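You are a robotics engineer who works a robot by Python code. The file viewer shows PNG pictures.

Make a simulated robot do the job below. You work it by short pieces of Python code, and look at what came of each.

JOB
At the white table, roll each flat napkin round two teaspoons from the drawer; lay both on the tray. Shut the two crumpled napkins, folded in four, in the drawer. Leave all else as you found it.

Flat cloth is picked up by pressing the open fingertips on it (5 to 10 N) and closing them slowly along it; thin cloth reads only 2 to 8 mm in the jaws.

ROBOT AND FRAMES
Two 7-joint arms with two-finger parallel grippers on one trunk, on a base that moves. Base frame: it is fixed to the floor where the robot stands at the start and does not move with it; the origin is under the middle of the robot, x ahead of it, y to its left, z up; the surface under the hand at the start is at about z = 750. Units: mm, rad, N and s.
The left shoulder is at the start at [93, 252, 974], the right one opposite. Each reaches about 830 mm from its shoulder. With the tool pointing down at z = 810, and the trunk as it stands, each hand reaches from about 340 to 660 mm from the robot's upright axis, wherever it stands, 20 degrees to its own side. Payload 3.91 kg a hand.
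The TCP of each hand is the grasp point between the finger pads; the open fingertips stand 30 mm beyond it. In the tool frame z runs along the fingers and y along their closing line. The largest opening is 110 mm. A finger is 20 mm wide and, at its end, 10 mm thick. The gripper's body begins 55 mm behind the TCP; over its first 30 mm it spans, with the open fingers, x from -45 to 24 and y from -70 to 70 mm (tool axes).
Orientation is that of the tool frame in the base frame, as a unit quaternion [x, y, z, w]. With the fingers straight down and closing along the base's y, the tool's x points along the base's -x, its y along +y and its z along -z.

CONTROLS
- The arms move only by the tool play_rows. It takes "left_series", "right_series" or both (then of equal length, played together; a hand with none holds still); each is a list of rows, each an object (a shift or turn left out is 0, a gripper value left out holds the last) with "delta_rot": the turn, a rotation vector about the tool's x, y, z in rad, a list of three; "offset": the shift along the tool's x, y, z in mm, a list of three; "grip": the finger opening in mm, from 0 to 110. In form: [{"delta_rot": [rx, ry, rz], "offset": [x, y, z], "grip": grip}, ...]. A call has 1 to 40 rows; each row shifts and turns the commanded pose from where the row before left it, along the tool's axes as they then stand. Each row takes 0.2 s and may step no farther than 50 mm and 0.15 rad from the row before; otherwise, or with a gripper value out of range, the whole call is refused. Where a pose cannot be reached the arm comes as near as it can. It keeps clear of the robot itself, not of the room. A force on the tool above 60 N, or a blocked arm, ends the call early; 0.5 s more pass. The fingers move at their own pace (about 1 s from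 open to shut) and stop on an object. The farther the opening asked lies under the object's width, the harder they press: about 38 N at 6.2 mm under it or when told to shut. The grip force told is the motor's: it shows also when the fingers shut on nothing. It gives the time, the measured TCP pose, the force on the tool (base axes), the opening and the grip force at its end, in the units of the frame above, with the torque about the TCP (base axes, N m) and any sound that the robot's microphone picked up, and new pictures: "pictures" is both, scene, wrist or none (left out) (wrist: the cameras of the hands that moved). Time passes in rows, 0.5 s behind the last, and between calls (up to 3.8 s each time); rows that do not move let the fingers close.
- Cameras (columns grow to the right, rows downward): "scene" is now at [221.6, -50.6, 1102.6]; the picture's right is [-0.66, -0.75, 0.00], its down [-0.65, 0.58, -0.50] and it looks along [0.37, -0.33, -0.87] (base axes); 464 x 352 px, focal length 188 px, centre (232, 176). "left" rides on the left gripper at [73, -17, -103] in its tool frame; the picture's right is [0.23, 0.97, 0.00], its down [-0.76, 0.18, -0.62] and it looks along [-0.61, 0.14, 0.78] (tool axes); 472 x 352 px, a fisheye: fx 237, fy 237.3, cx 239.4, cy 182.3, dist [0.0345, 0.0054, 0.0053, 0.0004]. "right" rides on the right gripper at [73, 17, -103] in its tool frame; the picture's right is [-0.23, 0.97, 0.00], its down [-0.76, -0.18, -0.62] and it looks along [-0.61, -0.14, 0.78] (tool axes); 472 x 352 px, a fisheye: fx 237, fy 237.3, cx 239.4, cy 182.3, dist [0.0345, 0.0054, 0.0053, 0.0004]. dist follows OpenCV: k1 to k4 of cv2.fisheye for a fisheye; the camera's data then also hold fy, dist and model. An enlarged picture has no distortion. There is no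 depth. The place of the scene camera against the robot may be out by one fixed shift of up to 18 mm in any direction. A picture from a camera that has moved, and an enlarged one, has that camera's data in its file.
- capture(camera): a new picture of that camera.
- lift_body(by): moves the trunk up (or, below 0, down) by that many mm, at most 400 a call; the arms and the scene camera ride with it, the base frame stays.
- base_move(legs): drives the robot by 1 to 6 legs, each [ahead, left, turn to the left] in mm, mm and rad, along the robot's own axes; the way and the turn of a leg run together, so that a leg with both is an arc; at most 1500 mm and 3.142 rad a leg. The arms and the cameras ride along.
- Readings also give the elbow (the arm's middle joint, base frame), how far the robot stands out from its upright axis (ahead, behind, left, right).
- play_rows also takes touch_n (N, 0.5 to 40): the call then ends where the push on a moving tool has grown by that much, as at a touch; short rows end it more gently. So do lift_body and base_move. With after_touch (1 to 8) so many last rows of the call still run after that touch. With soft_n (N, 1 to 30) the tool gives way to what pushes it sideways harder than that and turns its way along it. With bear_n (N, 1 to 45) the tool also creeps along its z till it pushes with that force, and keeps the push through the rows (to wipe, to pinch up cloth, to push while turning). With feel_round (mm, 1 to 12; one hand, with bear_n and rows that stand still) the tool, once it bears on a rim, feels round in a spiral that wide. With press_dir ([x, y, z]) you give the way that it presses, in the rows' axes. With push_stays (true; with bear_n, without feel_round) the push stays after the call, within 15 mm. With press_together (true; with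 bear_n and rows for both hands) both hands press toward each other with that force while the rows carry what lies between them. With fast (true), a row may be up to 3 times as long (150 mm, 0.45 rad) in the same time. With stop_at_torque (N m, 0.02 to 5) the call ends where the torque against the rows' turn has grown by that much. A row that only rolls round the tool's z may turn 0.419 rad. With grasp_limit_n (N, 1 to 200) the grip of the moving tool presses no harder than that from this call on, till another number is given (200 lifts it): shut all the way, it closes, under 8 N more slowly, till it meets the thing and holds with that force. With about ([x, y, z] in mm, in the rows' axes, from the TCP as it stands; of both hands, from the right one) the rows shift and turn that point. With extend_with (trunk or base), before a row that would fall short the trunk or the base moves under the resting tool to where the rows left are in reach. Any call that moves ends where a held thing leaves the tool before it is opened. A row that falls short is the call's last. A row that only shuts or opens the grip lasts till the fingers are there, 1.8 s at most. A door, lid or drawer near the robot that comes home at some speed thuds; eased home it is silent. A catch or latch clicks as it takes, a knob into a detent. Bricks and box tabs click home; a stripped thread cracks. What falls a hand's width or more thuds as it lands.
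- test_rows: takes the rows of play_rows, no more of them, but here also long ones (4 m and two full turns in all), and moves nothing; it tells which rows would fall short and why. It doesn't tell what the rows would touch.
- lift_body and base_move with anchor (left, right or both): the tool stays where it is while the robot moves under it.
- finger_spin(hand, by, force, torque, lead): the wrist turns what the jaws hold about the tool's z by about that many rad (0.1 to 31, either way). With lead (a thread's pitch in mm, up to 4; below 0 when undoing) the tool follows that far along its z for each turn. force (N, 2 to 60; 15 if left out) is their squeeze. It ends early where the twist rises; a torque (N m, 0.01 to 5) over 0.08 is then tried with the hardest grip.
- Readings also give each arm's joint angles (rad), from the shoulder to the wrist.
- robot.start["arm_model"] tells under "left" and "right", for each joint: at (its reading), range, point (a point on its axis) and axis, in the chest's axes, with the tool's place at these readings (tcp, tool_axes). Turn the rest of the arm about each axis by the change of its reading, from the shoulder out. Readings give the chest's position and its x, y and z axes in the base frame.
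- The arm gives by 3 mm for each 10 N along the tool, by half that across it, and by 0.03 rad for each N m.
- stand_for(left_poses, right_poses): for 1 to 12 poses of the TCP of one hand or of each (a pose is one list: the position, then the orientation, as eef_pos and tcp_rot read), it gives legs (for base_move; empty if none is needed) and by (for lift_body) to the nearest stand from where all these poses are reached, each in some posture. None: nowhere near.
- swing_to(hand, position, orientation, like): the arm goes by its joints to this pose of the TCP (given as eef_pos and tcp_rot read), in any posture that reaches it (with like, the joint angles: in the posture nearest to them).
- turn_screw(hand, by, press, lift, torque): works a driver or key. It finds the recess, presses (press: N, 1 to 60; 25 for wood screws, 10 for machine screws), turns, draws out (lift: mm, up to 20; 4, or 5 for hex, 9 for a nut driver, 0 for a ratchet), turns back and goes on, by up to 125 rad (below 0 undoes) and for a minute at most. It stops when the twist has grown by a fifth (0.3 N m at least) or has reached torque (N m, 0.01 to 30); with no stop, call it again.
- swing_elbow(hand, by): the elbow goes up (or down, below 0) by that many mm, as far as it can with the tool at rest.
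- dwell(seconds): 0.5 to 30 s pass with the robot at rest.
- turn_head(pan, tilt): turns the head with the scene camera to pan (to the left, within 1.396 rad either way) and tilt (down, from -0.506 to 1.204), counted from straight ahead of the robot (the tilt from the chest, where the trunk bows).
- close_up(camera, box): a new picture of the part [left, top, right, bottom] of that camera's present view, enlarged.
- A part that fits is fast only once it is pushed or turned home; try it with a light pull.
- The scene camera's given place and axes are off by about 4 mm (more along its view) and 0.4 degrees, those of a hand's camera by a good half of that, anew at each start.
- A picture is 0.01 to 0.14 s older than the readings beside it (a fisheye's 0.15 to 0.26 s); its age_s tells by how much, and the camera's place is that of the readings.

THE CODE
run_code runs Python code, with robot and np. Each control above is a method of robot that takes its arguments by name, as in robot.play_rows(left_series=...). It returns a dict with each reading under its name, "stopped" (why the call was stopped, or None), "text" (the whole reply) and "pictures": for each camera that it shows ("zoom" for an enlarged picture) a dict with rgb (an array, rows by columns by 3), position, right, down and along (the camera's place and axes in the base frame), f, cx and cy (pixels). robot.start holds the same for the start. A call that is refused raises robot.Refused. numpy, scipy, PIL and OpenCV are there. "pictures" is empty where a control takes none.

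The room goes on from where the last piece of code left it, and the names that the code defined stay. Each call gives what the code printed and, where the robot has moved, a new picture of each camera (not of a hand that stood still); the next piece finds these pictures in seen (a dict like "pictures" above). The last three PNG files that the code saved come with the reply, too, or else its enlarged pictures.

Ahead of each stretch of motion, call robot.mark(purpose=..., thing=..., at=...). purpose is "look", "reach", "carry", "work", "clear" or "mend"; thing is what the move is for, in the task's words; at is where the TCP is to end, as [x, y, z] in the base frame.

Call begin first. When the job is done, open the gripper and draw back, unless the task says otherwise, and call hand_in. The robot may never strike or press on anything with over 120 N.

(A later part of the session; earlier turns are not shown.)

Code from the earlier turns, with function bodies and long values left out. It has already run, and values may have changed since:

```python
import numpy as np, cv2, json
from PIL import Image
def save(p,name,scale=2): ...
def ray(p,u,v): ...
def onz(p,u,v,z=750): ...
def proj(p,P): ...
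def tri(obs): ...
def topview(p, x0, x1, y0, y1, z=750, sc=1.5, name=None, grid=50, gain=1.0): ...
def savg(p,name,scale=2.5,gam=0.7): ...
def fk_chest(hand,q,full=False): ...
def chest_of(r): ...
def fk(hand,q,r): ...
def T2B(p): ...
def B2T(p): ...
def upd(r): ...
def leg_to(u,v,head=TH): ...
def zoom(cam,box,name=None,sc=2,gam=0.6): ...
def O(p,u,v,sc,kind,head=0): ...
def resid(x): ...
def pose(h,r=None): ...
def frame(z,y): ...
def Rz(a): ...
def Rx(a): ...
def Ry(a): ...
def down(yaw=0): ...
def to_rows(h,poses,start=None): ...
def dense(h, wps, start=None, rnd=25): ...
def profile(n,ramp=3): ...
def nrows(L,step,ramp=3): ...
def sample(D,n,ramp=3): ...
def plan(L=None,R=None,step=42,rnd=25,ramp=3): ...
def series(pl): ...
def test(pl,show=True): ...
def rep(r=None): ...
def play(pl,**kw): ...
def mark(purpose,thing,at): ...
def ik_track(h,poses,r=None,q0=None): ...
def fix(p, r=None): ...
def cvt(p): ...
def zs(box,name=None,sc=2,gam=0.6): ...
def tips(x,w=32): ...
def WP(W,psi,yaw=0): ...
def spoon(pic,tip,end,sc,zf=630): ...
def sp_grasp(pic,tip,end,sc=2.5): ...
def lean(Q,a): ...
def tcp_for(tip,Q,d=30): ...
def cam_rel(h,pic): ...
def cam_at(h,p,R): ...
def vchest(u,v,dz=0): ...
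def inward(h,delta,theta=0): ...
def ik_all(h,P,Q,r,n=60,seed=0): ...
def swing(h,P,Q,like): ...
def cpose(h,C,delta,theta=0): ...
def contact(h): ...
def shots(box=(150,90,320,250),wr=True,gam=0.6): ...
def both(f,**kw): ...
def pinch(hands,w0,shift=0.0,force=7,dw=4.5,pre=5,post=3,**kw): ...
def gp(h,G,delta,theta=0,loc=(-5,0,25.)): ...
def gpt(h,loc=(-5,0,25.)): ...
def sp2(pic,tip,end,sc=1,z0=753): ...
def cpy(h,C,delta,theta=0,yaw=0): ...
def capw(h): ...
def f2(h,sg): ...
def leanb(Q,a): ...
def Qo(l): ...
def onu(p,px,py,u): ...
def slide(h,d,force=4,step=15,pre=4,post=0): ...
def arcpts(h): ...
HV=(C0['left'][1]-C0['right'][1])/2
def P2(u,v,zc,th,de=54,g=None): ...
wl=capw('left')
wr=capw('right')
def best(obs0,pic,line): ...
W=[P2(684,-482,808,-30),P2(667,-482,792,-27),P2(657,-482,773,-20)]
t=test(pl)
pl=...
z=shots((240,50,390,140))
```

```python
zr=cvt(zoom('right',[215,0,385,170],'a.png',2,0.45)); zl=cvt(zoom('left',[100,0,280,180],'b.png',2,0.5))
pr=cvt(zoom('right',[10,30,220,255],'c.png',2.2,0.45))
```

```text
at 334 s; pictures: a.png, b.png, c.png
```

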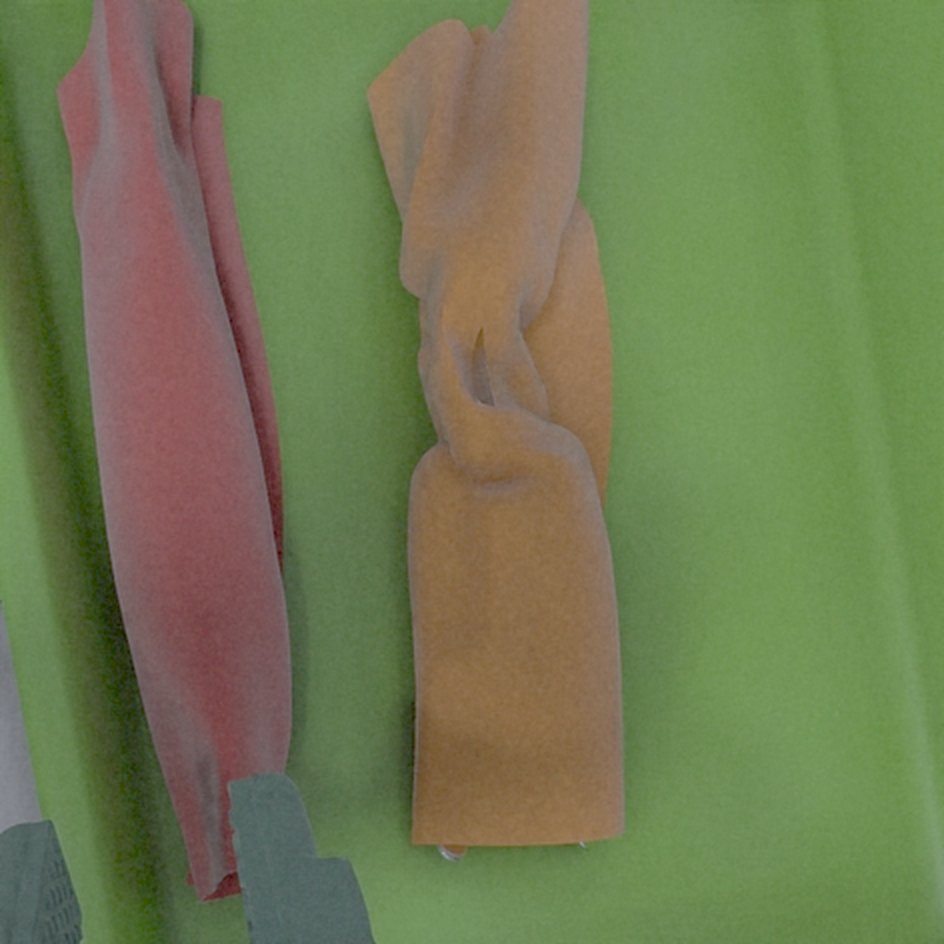

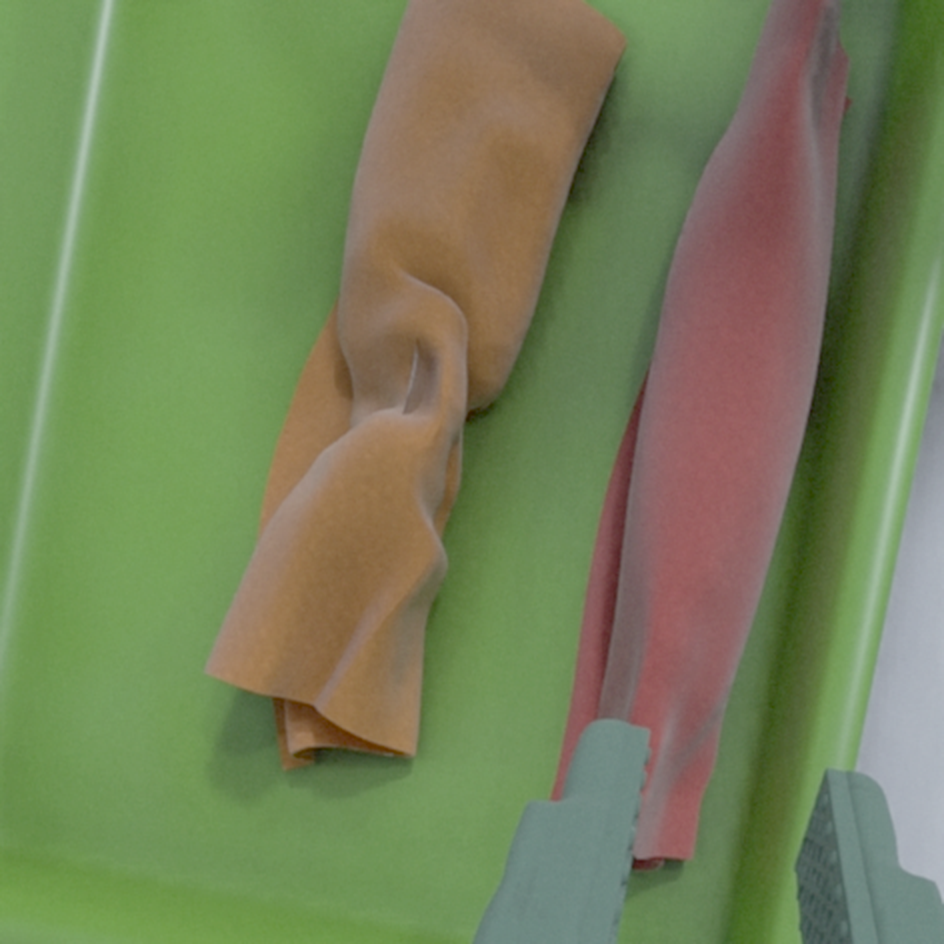

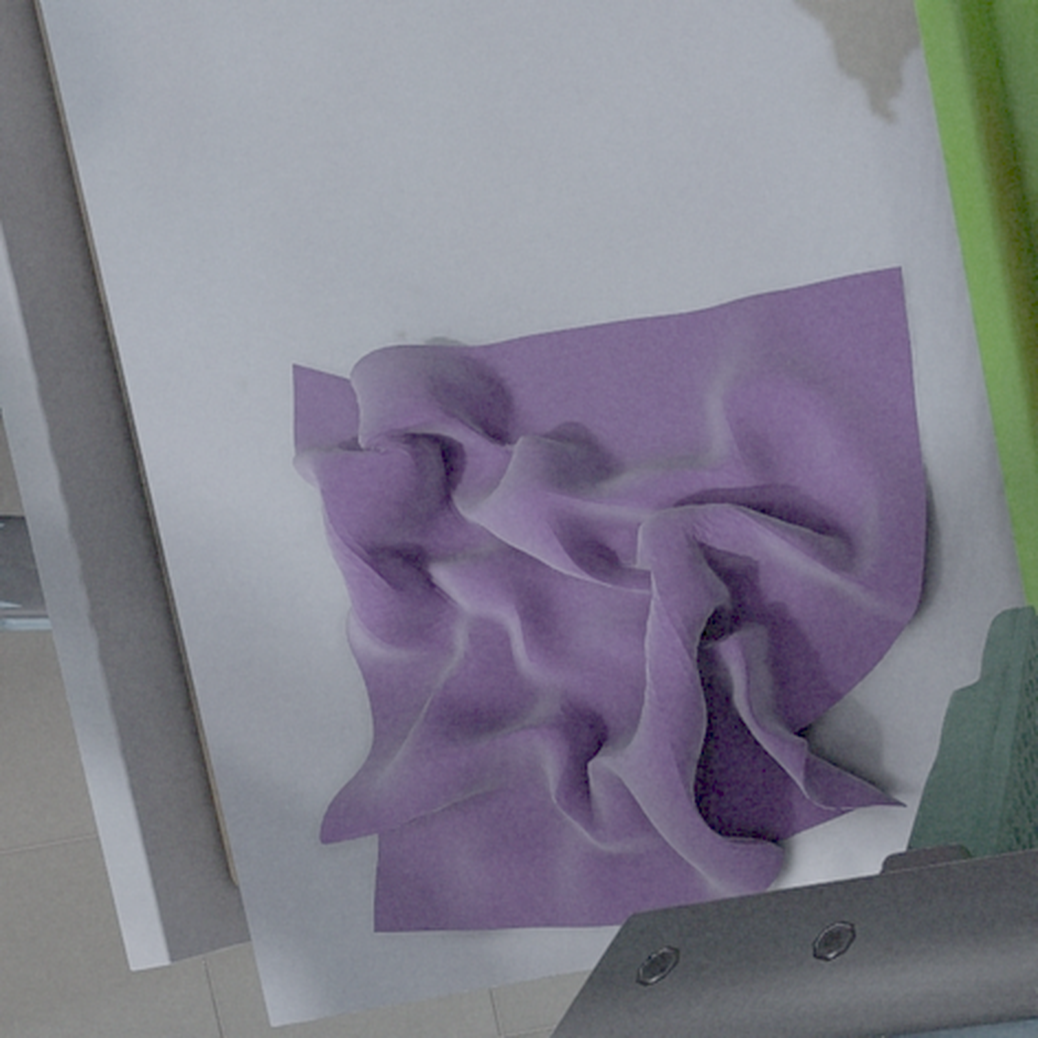

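```python
zb=zs([135,60,240,135],'a.png',2.2,0.5)
topview(zb,580,860,-300,0,z=754,sc=3,name='b.png',grid=20,gain=2.2)
topview(pr,320,620,-680,-390,z=754,sc=3,name='c.png',grid=20,gain=2.2);
```

```text
at 334 s; pictures: a.png, b.png, c.png
```

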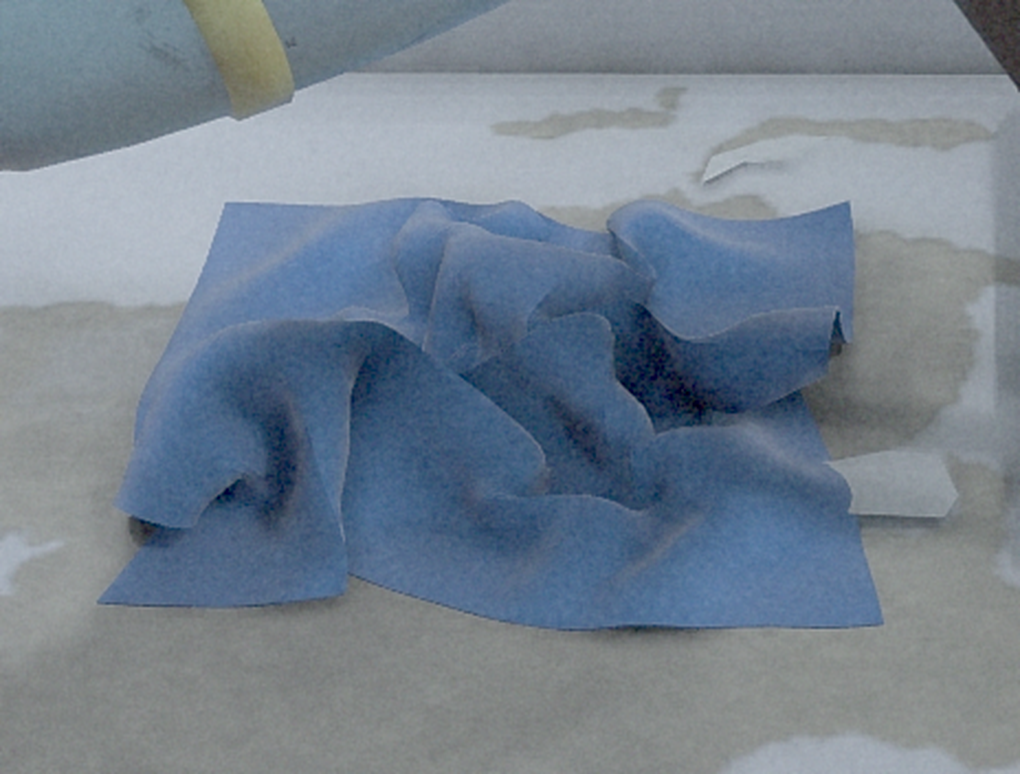

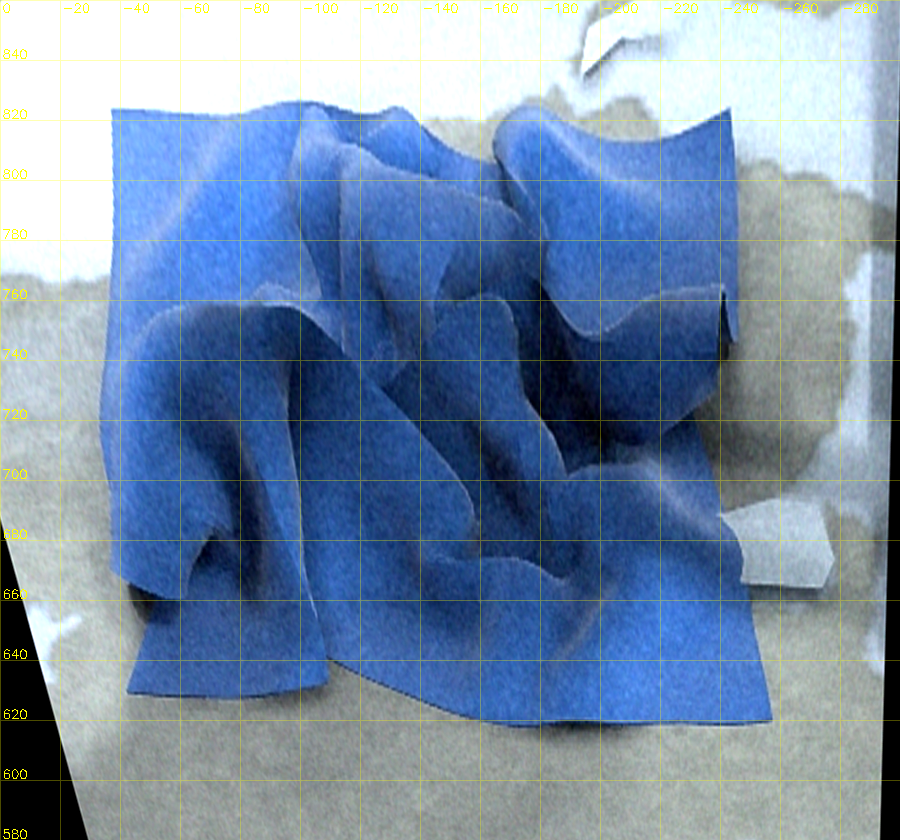

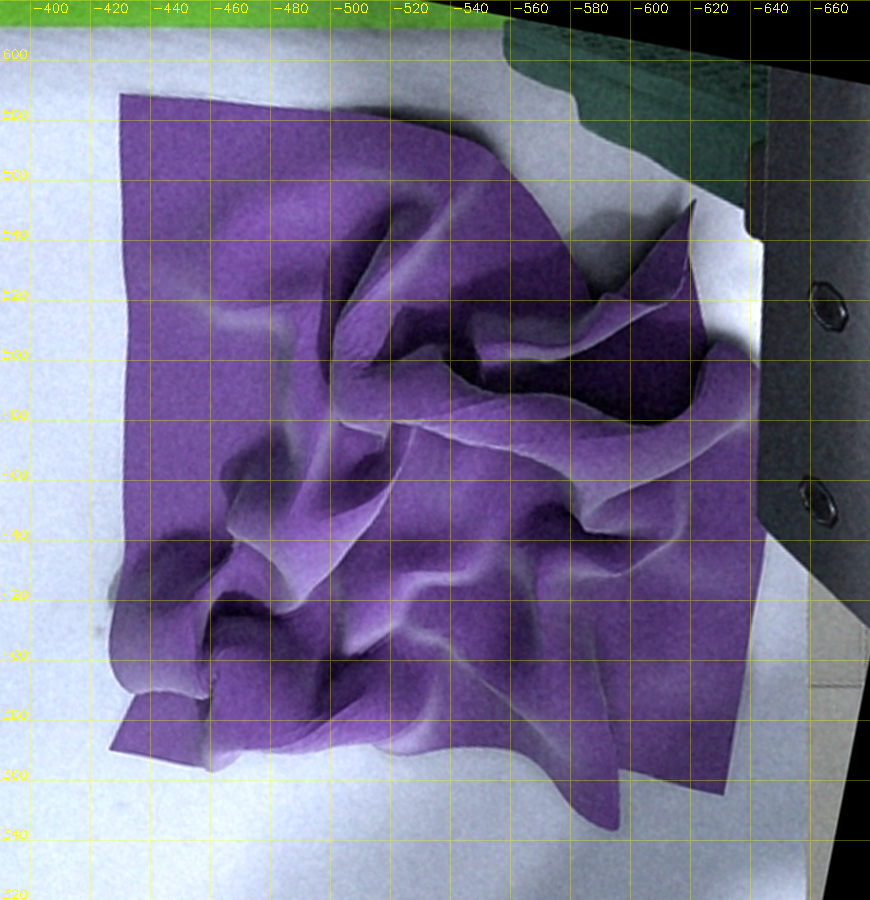

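```python
mark('reach','blue napkin corners',cpose('right',(630,-241,758),62)[0])
pl=plan(L=[(*cpose('left',(625,-130,850),60),22),(*cpose('left',(632,-62,825),62),22),(*cpose('left',(634,-59,785),62),22)],
        R=[(*cpose('right',(620,-320,850),60),22),(*cpose('right',(626,-245,825),62),22),(*cpose('right',(629,-241,785),62),22)],step=44,rnd=30)
t=test(pl); print(len(pl['left']))
if 'every row' in t['text']:
    play(pl); rep()
    wl=cvt(zoom('left',[130,40,340,220],'a.png',2,0.55)); wr=cvt(zoom('right',[130,40,340,220],'b.png',2,0.5))
    a=topview(wl,590,720,-150,-10,z=754,sc=4,grid=10,gain=1.7); b=topview(wr,590,720,-290,-150,z=754,sc=4,grid=10,gain=1.9)
    Image.fromarray(np.hstack([a,b])).save('c.png')
```

```text
every row is in reach
12
t 336.6 stopped None
left [633.8 -54.  815.4] z [ 0.   -0.47 -0.88] y [-1.   -0.01  0.  ] F [-0.4  0.6  0.3] open 21.8 gf 0.1 q [ 2.04  0.65 -1.21  1.18 -1.37  1.5  -1.05] elb [352. 153. 936.]
right [ 628.8 -245.6  815.2] z [-0.    0.47 -0.88] y [ 1. -0. -0.] F [ 0.1 -0.1  0. ] open 21.6 gf 0.1 q [ 2.28  0.14 -1.68  1.   -1.12  1.17 -0.8 ] elb [ 404. -546.  994.]
>> left joints allow a turn about the tool's z of: [1.92, -4.189]
>> right joints allow a turn about the tool's z of: [4.189, -2.269]
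at 337 s; pictures: scene, right, left, a.png, b.png, c.png
```

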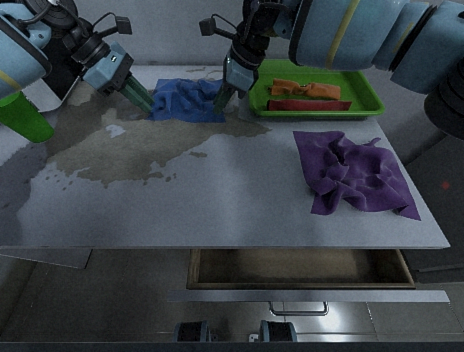

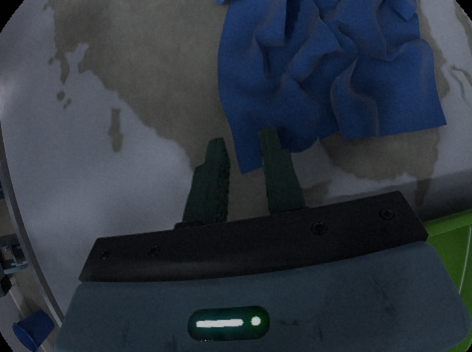

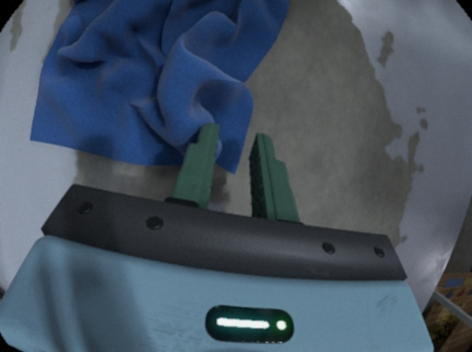

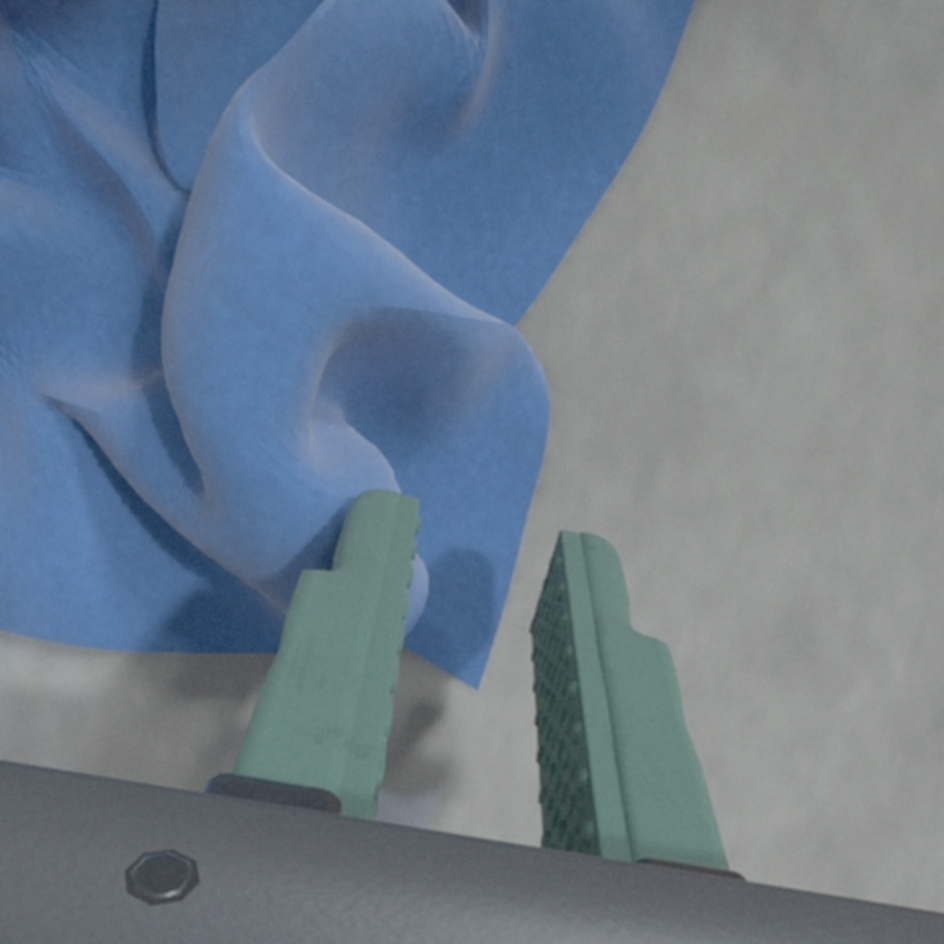

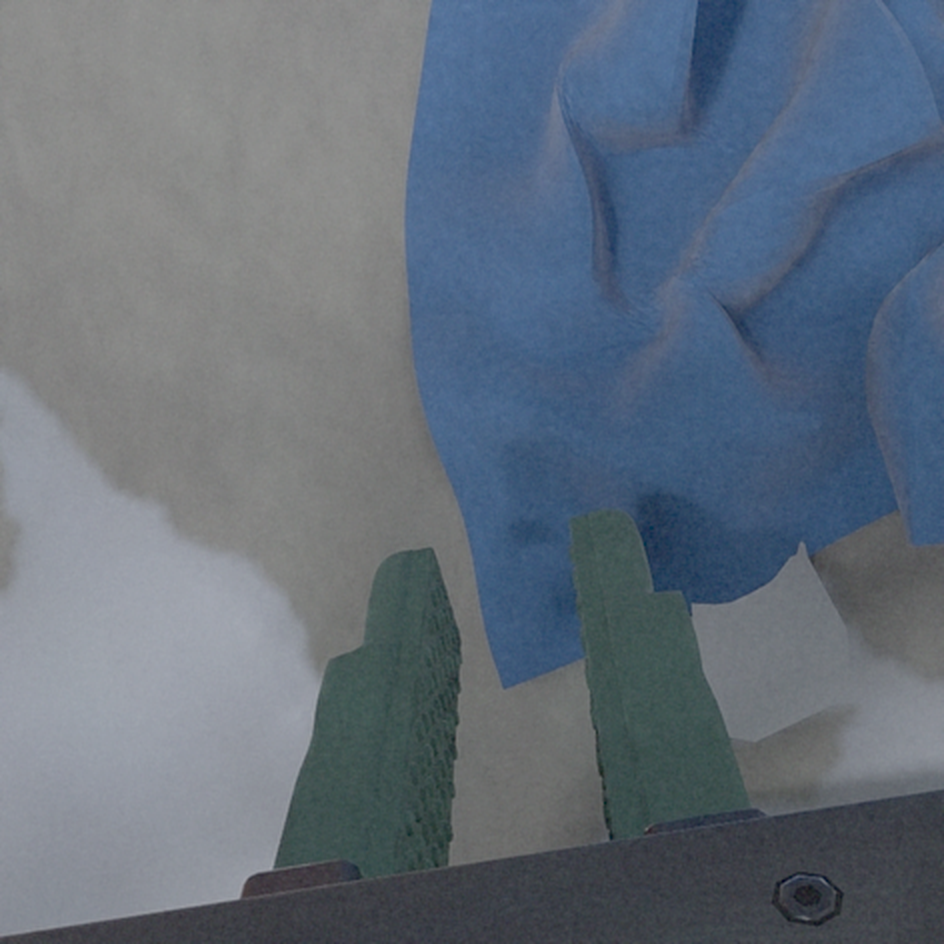

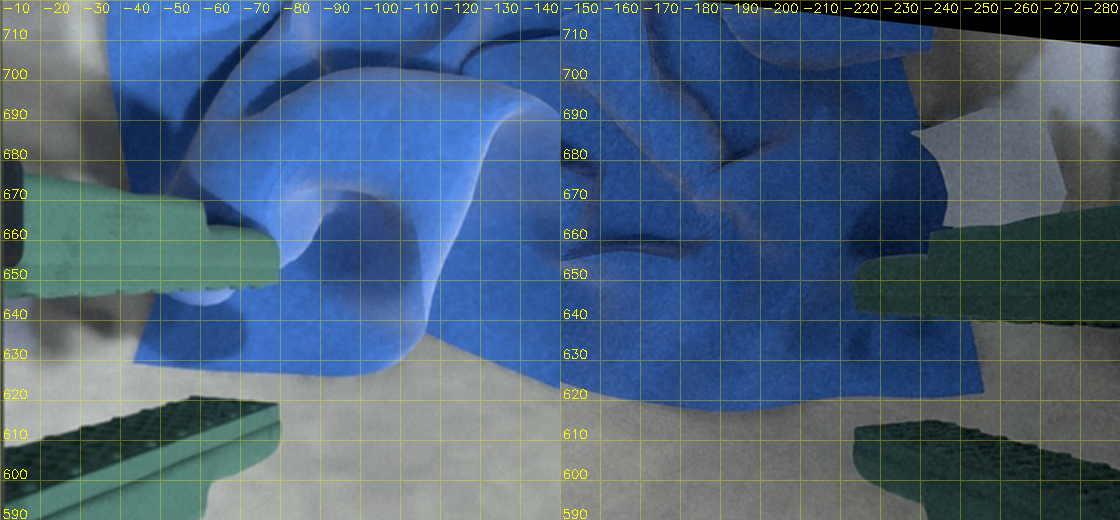

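```python
pl=plan(L=[(*cpose('left',(622,-59,775),62),22),(*cpose('left',(622,-59,759.5),62),22),(*cpose('left',(640,-59,758.5),62),22)],
        R=[(*cpose('right',(633,-240,758),62),22)],step=8,rnd=4,ramp=2)
play(pl); rep()
wl=cvt(zoom('left',[170,90,310,220],'a.png',1.8,0.55)); wr=cvt(zoom('right',[170,90,310,220],'b.png',1.8,0.5))
zb=zs([135,75,240,135],'c.png',2.2,0.5)
```

```text
t 338.5 stopped None
left [639.9 -53.1 790.1] z [-0.   -0.47 -0.88] y [-1.  0.  0.] F [-0.3  0.9  0.3] open 21.8 gf 0.0 q [ 2.02  0.63 -1.25  1.14 -1.36  1.46 -1.1 ] elb [353. 148. 928.]
right [ 633.5 -245.4  788.9] z [-0.    0.46 -0.89] y [ 1. -0. -0.] F [-0.2  0.1  0. ] open 21.6 gf 0.1 q [ 2.26  0.12 -1.72  0.96 -1.1   1.13 -0.84] elb [ 405. -539.  983.]
>> left joints allow a turn about the tool's z of: [1.92, -4.189]
>> right joints allow a turn about the tool's z of: [4.189, -2.094]
at 339 s; pictures: scene, right, left, a.png, b.png, c.png
```

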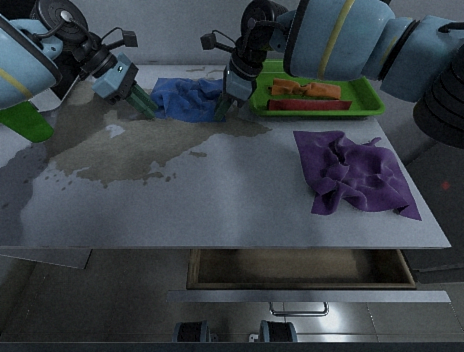

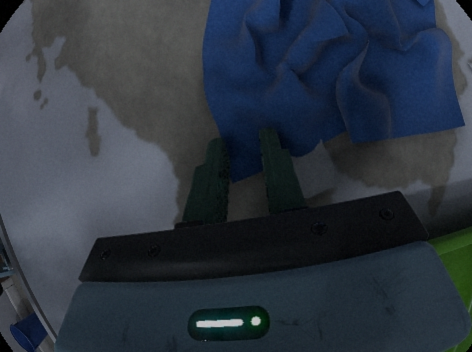

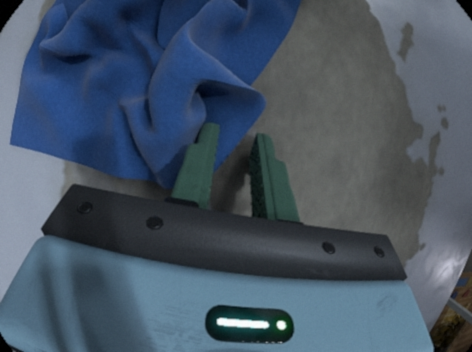

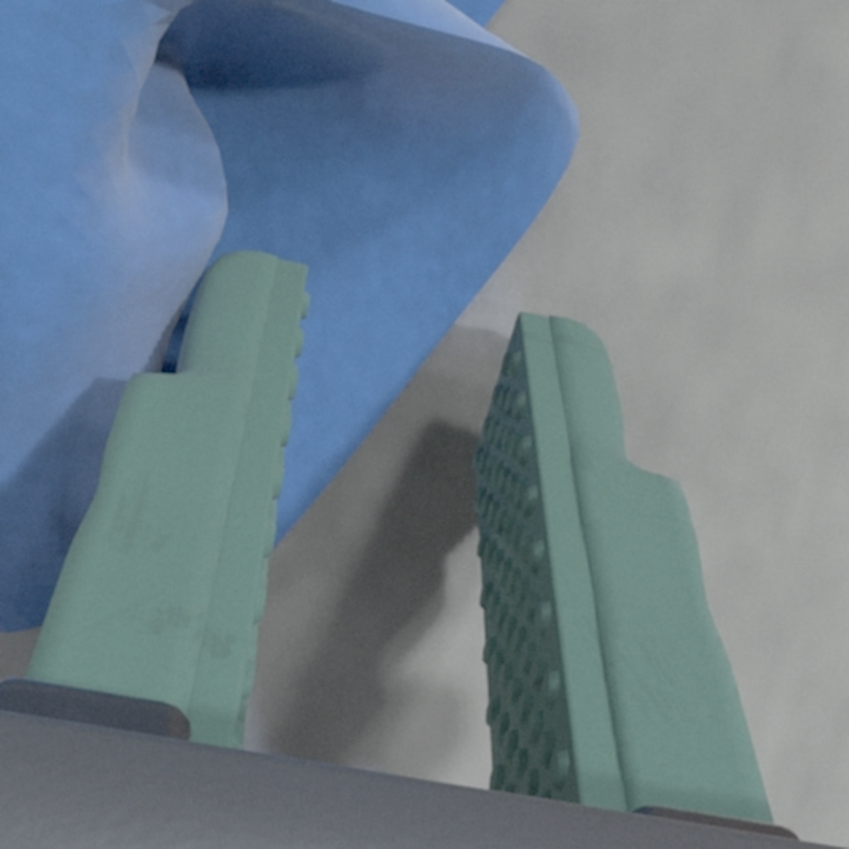

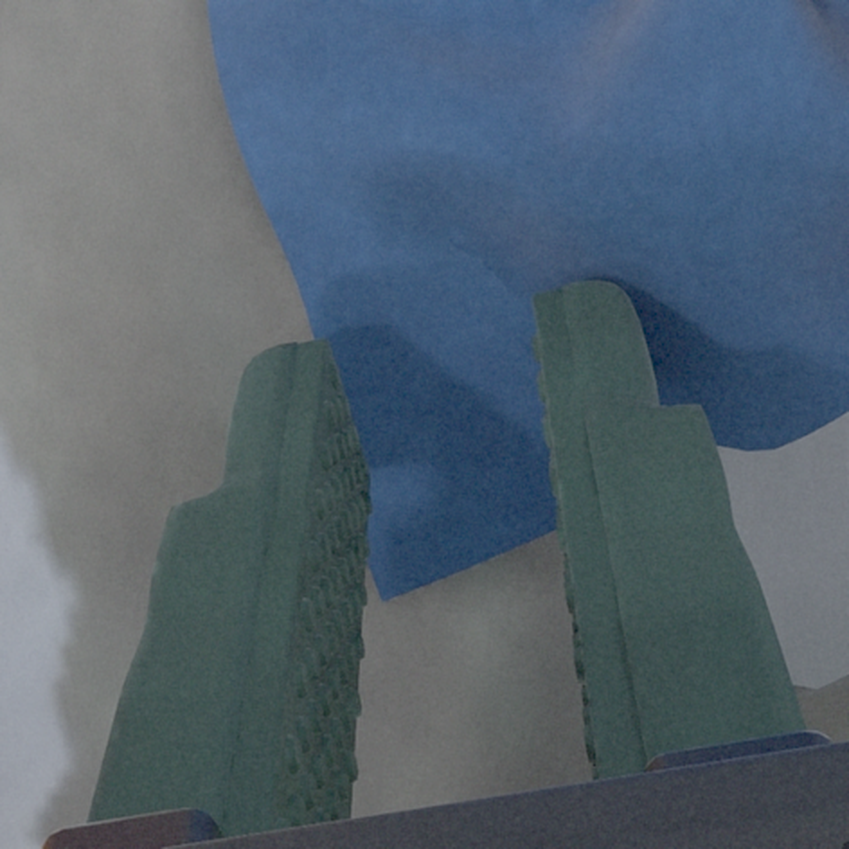

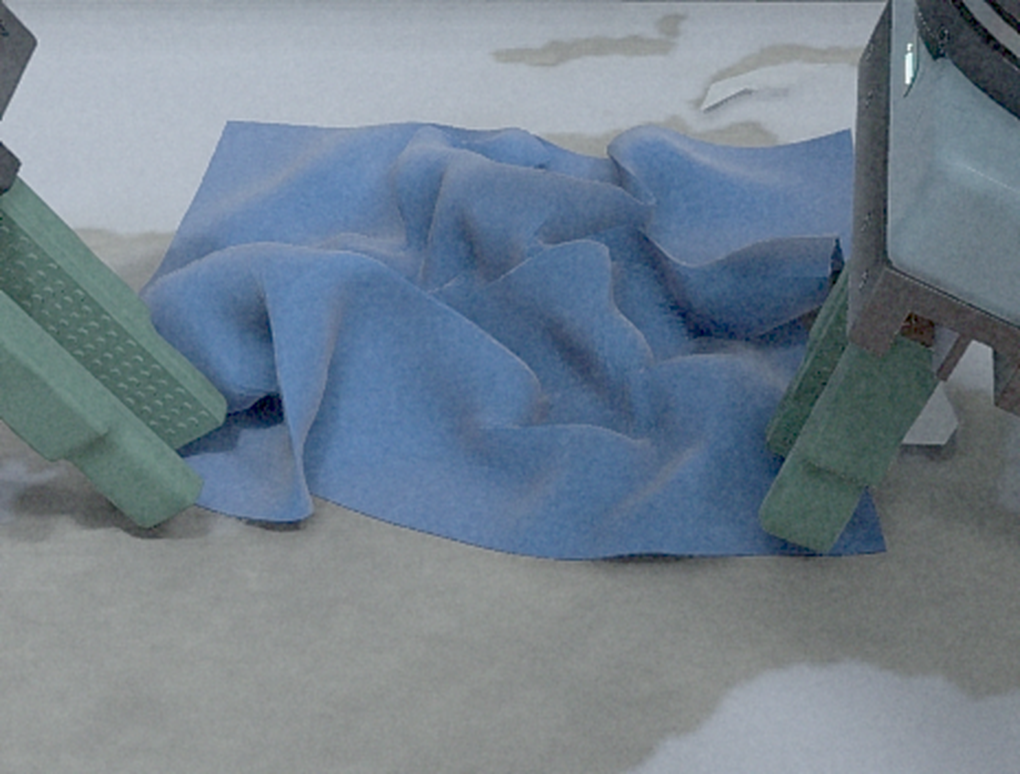

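```python
mark('work','blue napkin corner',pose('left')[0]+np.array([-36,14,-4]))
slide('left',(-36,14,0),force=4,step=12,pre=4); rep(); print(contact('left'))
wl=cvt(zoom('left',[130,40,340,220],'a.png',2,0.55))
zb=zs([125,75,240,145],'c.png',2.2,0.5)
topview(wl,580,700,-140,0,z=754,sc=5,name='b.png',grid=10,gain=1.7);
```

```text
t 340.7 stopped None
left [604.5 -40.1 785.8] z [ 0.   -0.47 -0.88] y [-1.    0.   -0.01] F [0.6 0.3 4.1] open 22.0 gf 0.1 q [ 1.98  0.76 -1.23  1.35 -1.36  1.43 -1.03] elb [328. 183. 922.]
right [ 633.4 -245.7  789.3] z [-0.    0.46 -0.89] y [ 1.  0. -0.] F [ 0.  -0.1 -0.1] open 21.6 gf 0.0 q [ 2.26  0.12 -1.72  0.96 -1.1   1.13 -0.84] elb [ 405. -539.  983.]
>> left joints allow a turn about the tool's z of: [1.92, -4.014]
[604.66088358 -45.46548278 754.63927964]
at 341 s; pictures: scene, left, a.png, c.png, b.png
```

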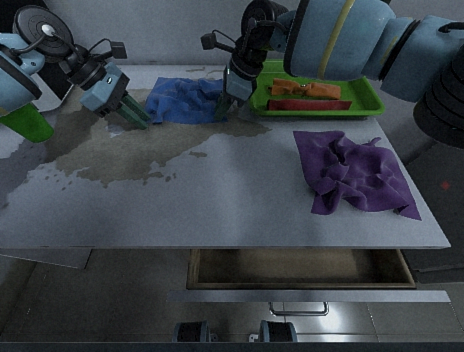

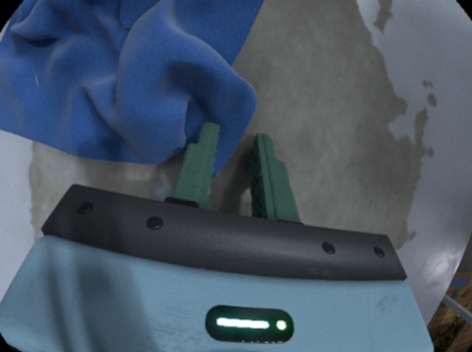

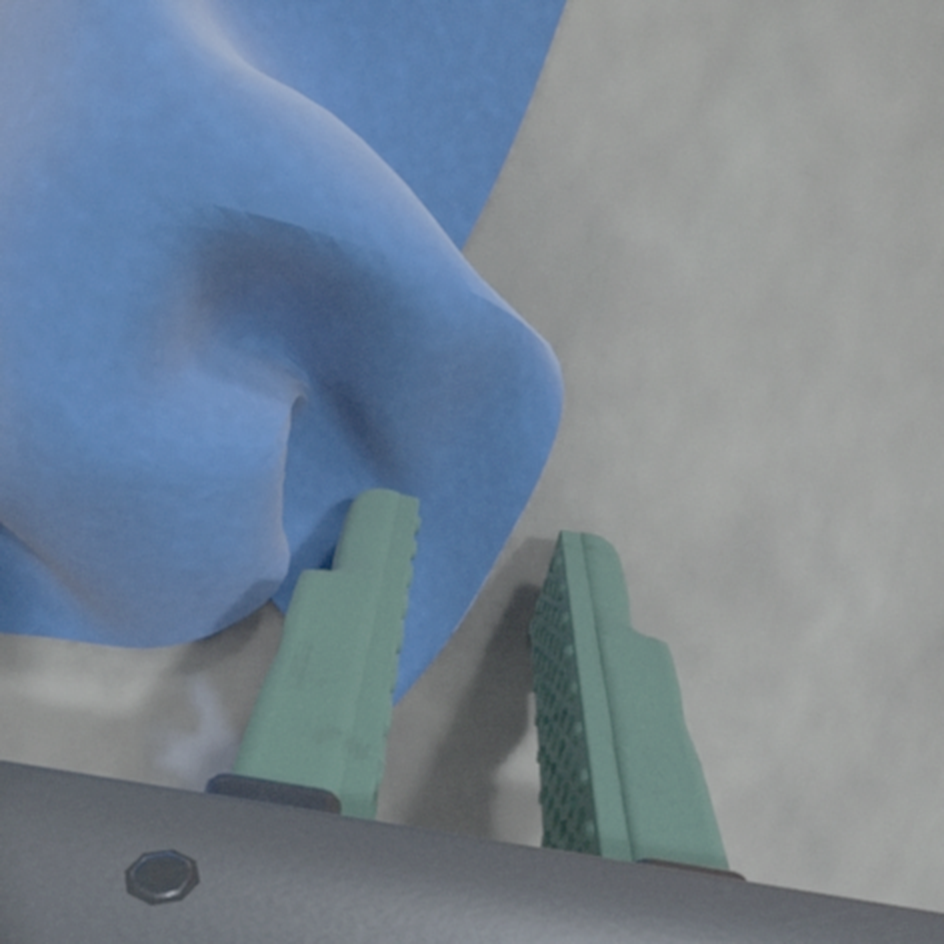

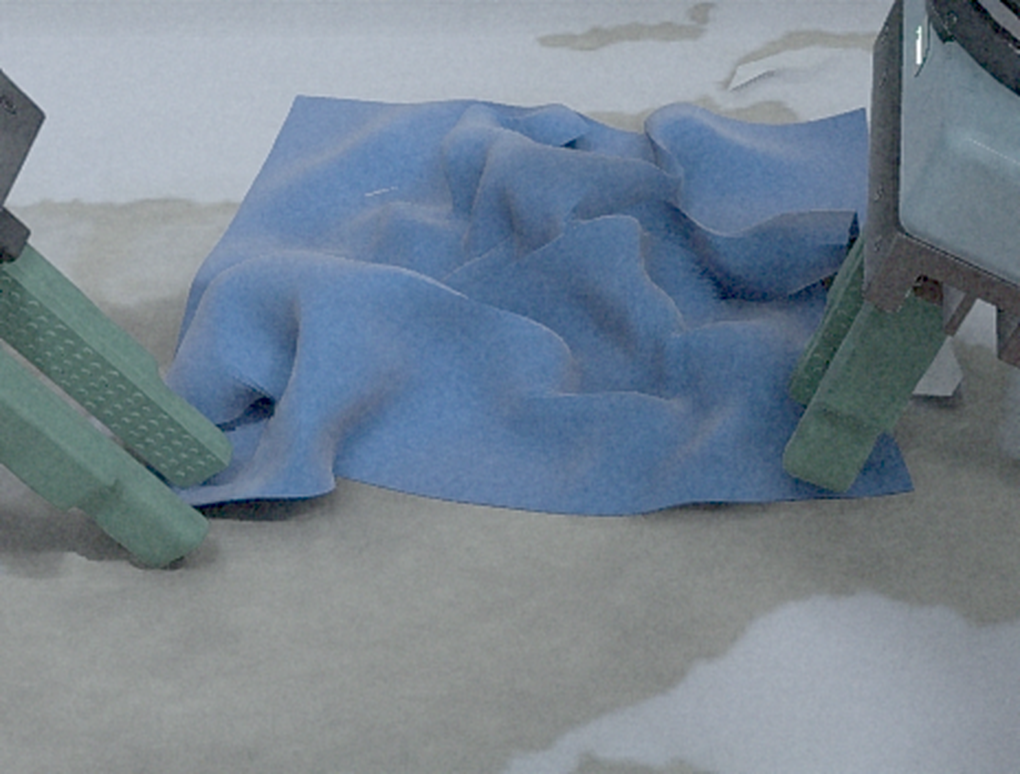

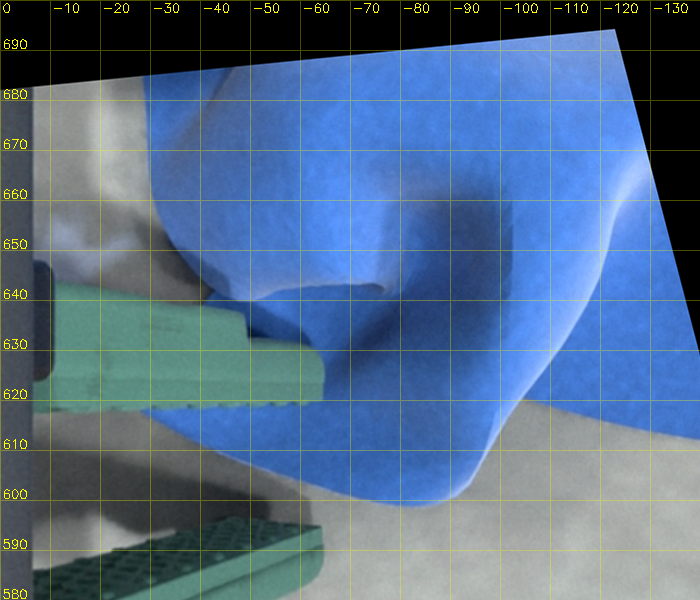

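```python
mark('reach','blue napkin corner',cpose('left',(617.5,-47,758),62)[0])
play(plan(L=[(*cpose('left',(605,-45.5,762),62),22),(*cpose('left',(617.5,-47,761),62),22),(*cpose('left',(617.5,-47,757.5),62),22)],step=8,rnd=3,ramp=1)); 
wl=cvt(zoom('left',[130,40,340,220])); wr=cvt(zoom('right',[130,40,340,220]))
a=topview(wl,580,680,-120,-10,z=754,sc=5,grid=10,gain=1.7); b=topview(wr,580,680,-290,-180,z=754,sc=5,grid=10,gain=1.9)
Image.fromarray(np.hstack([a,b])).save('c.png'); print(contact('left'),contact('right'))
```

```text
[616.84690484 -46.23432134 755.59770676] [ 633.67677208 -240.64677066  758.0736994 ]
at 342 s; pictures: scene, left, c.png
```

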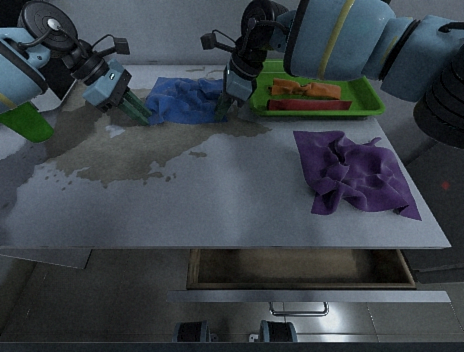

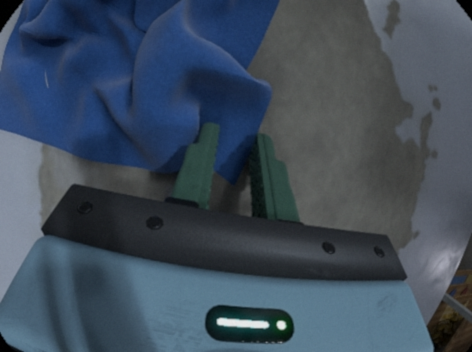

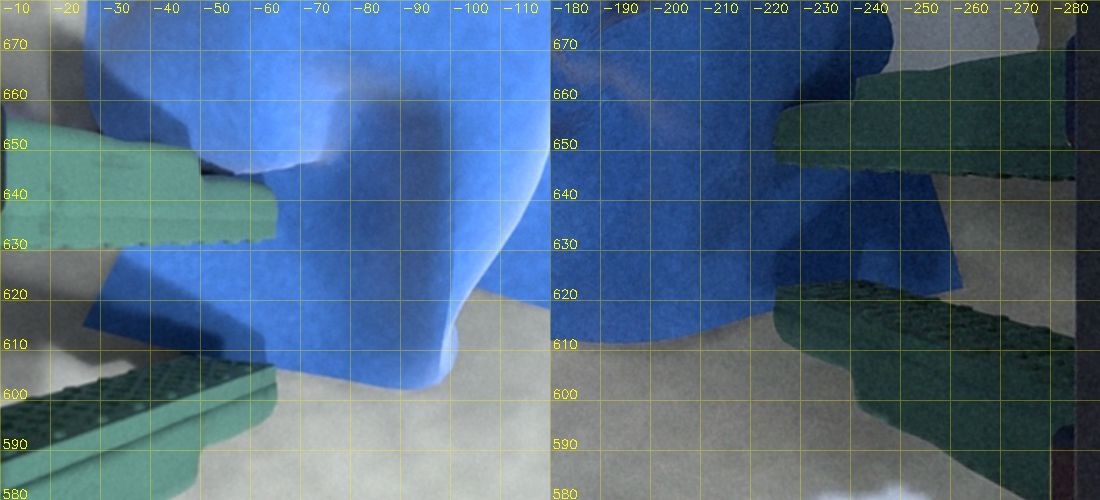

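```python
mark('work','blue napkin corners',pose('right')[0]+np.array([6,0,-4]))
pinch(['left','right'],22,shift={'left':np.array([4.,0,0]),'right':np.array([7.,0,0])},force=5.5,pre=4,dw=5.5,post=2); rep()
print(contact('left'),contact('right'))
z=shots((125,70,250,150))
```

```text
t 344.0 stopped None
left [620.5 -41.4 786. ] z [-0.   -0.46 -0.89] y [-1.    0.01  0.  ] F [-0.6  0.2  4.3] open 1.6 gf 25.5 q [ 1.99  0.7  -1.24  1.24 -1.37  1.46 -1.08] elb [340. 168. 924.]
right [ 640.  -246.2  786.1] z [ 0.01  0.47 -0.88] y [ 1.   -0.    0.01] F [-0.6  0.1  6.8] open 1.8 gf 33.1 q [ 2.24  0.1  -1.71  0.92 -1.1   1.13 -0.87] elb [ 405. -535.  979.]
>> left joints allow a turn about the tool's z of: [1.92, -4.189]
>> right joints allow a turn about the tool's z of: [4.189, -2.094]
[620.49222742 -46.4790366  754.78966042] [ 640.25972814 -240.91815776  754.93003013]
at 344 s; pictures: scene, right, left, a.png, b.png
```

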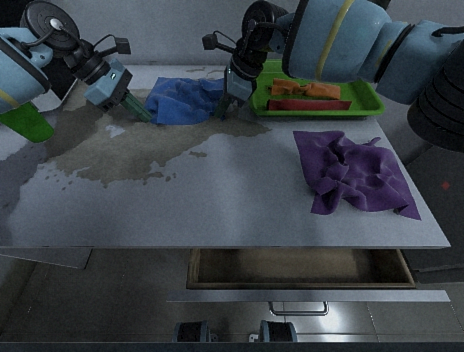

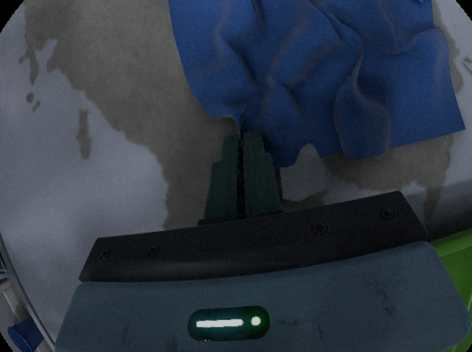

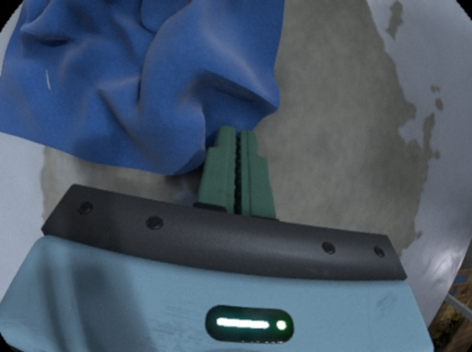

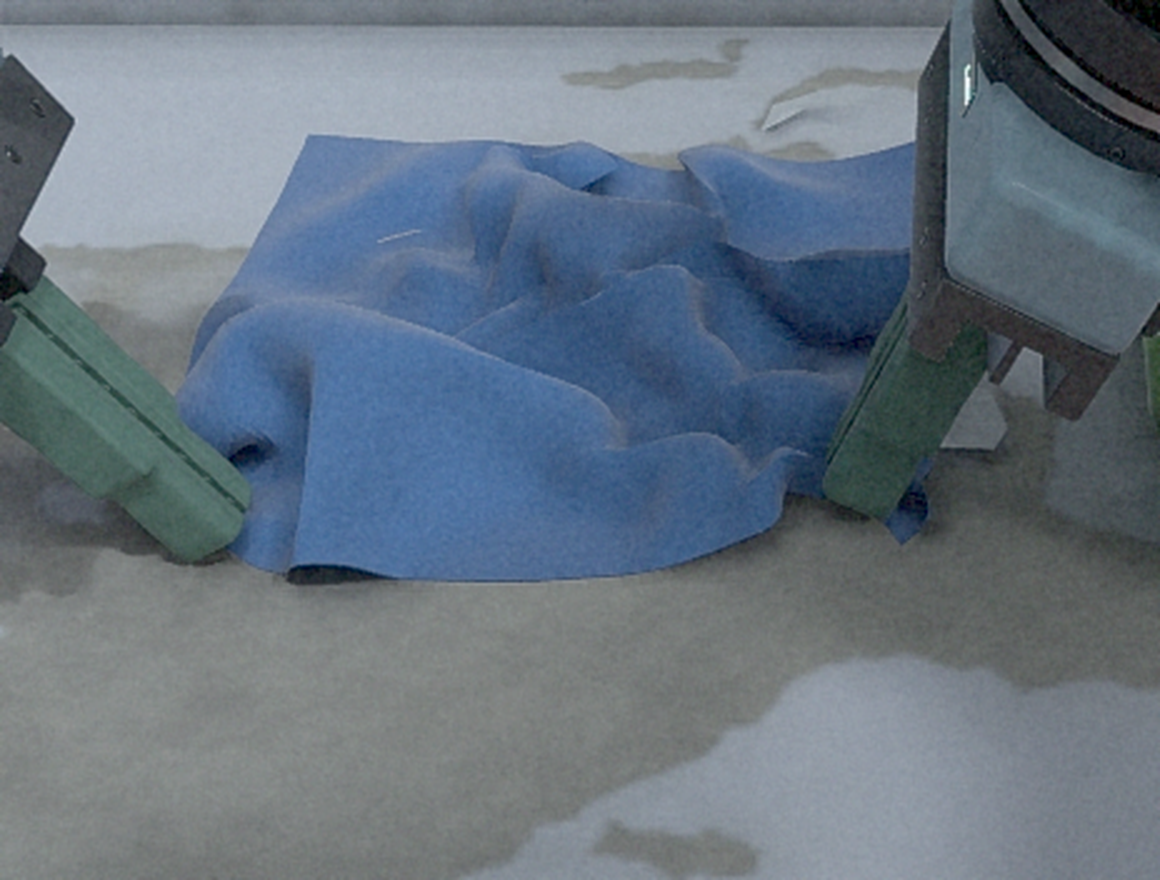

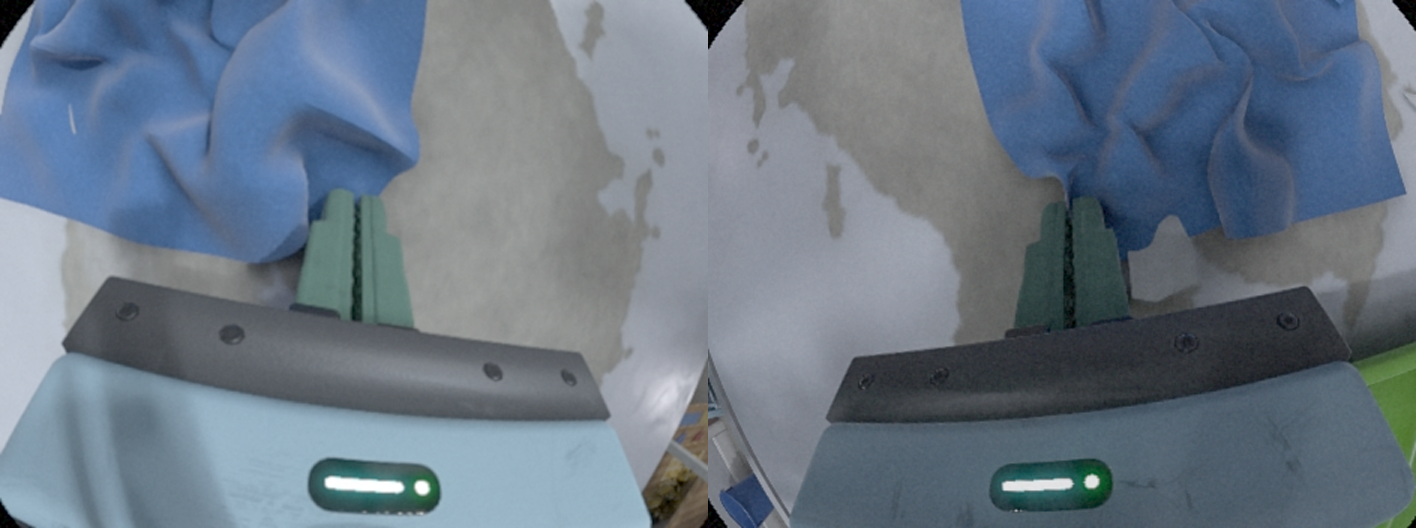

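```python
VB=-150
def P3(u,v,zc,hw,th=0,de=60,g=None): return lambda h,sg:(*cpose(h,(u,v+sg*hw,zc),de,th),g)
mark('work','blue napkin',P3(510,VB,1075,111,0,55)('right',-1)[0])
W=[P3(618,-145,800,100,0,62),P3(570,VB,920,109,0,58),P3(510,VB,1075,111,0,55)]
pl=both(lambda h,sg:[w(h,sg) for w in W],step=32,rnd=30,ramp=4)
t=test(pl); print(len(pl['left']))
if 'every row' in t['text']:
    play(pl); rep(); print(contact('left'),contact('right'))
    z=shots((20,0,300,180))
```

```text
every row is in reach
15
t 347.5 stopped None
left [ 512.3  -30.2 1103.2] z [-0.01 -0.57 -0.82] y [-1.   -0.01  0.01] F [-0.1  1.   0. ] open 1.8 gf 15.6 q [ 2.47  0.79 -1.03  1.36 -1.02  1.87 -0.65] elb [ 314.  192. 1052.]
right [ 511.3 -267.5 1102.2] z [-0.01  0.57 -0.82] y [ 1.  0. -0.] F [-0.1 -0.1 -0.3] open 2.0 gf 15.5 q [ 2.73  0.33 -1.47  1.3  -0.87  1.4  -0.48] elb [ 352. -610. 1136.]
>> left joints allow a turn about the tool's z of: [2.269, -3.84]
>> right joints allow a turn about the tool's z of: [3.665, -2.618]
[ 512.03064672  -39.08430885 1072.86180948] [ 511.15351351 -258.62494443 1071.84902321]
at 348 s; pictures: scene, right, left, a.png, b.png
```

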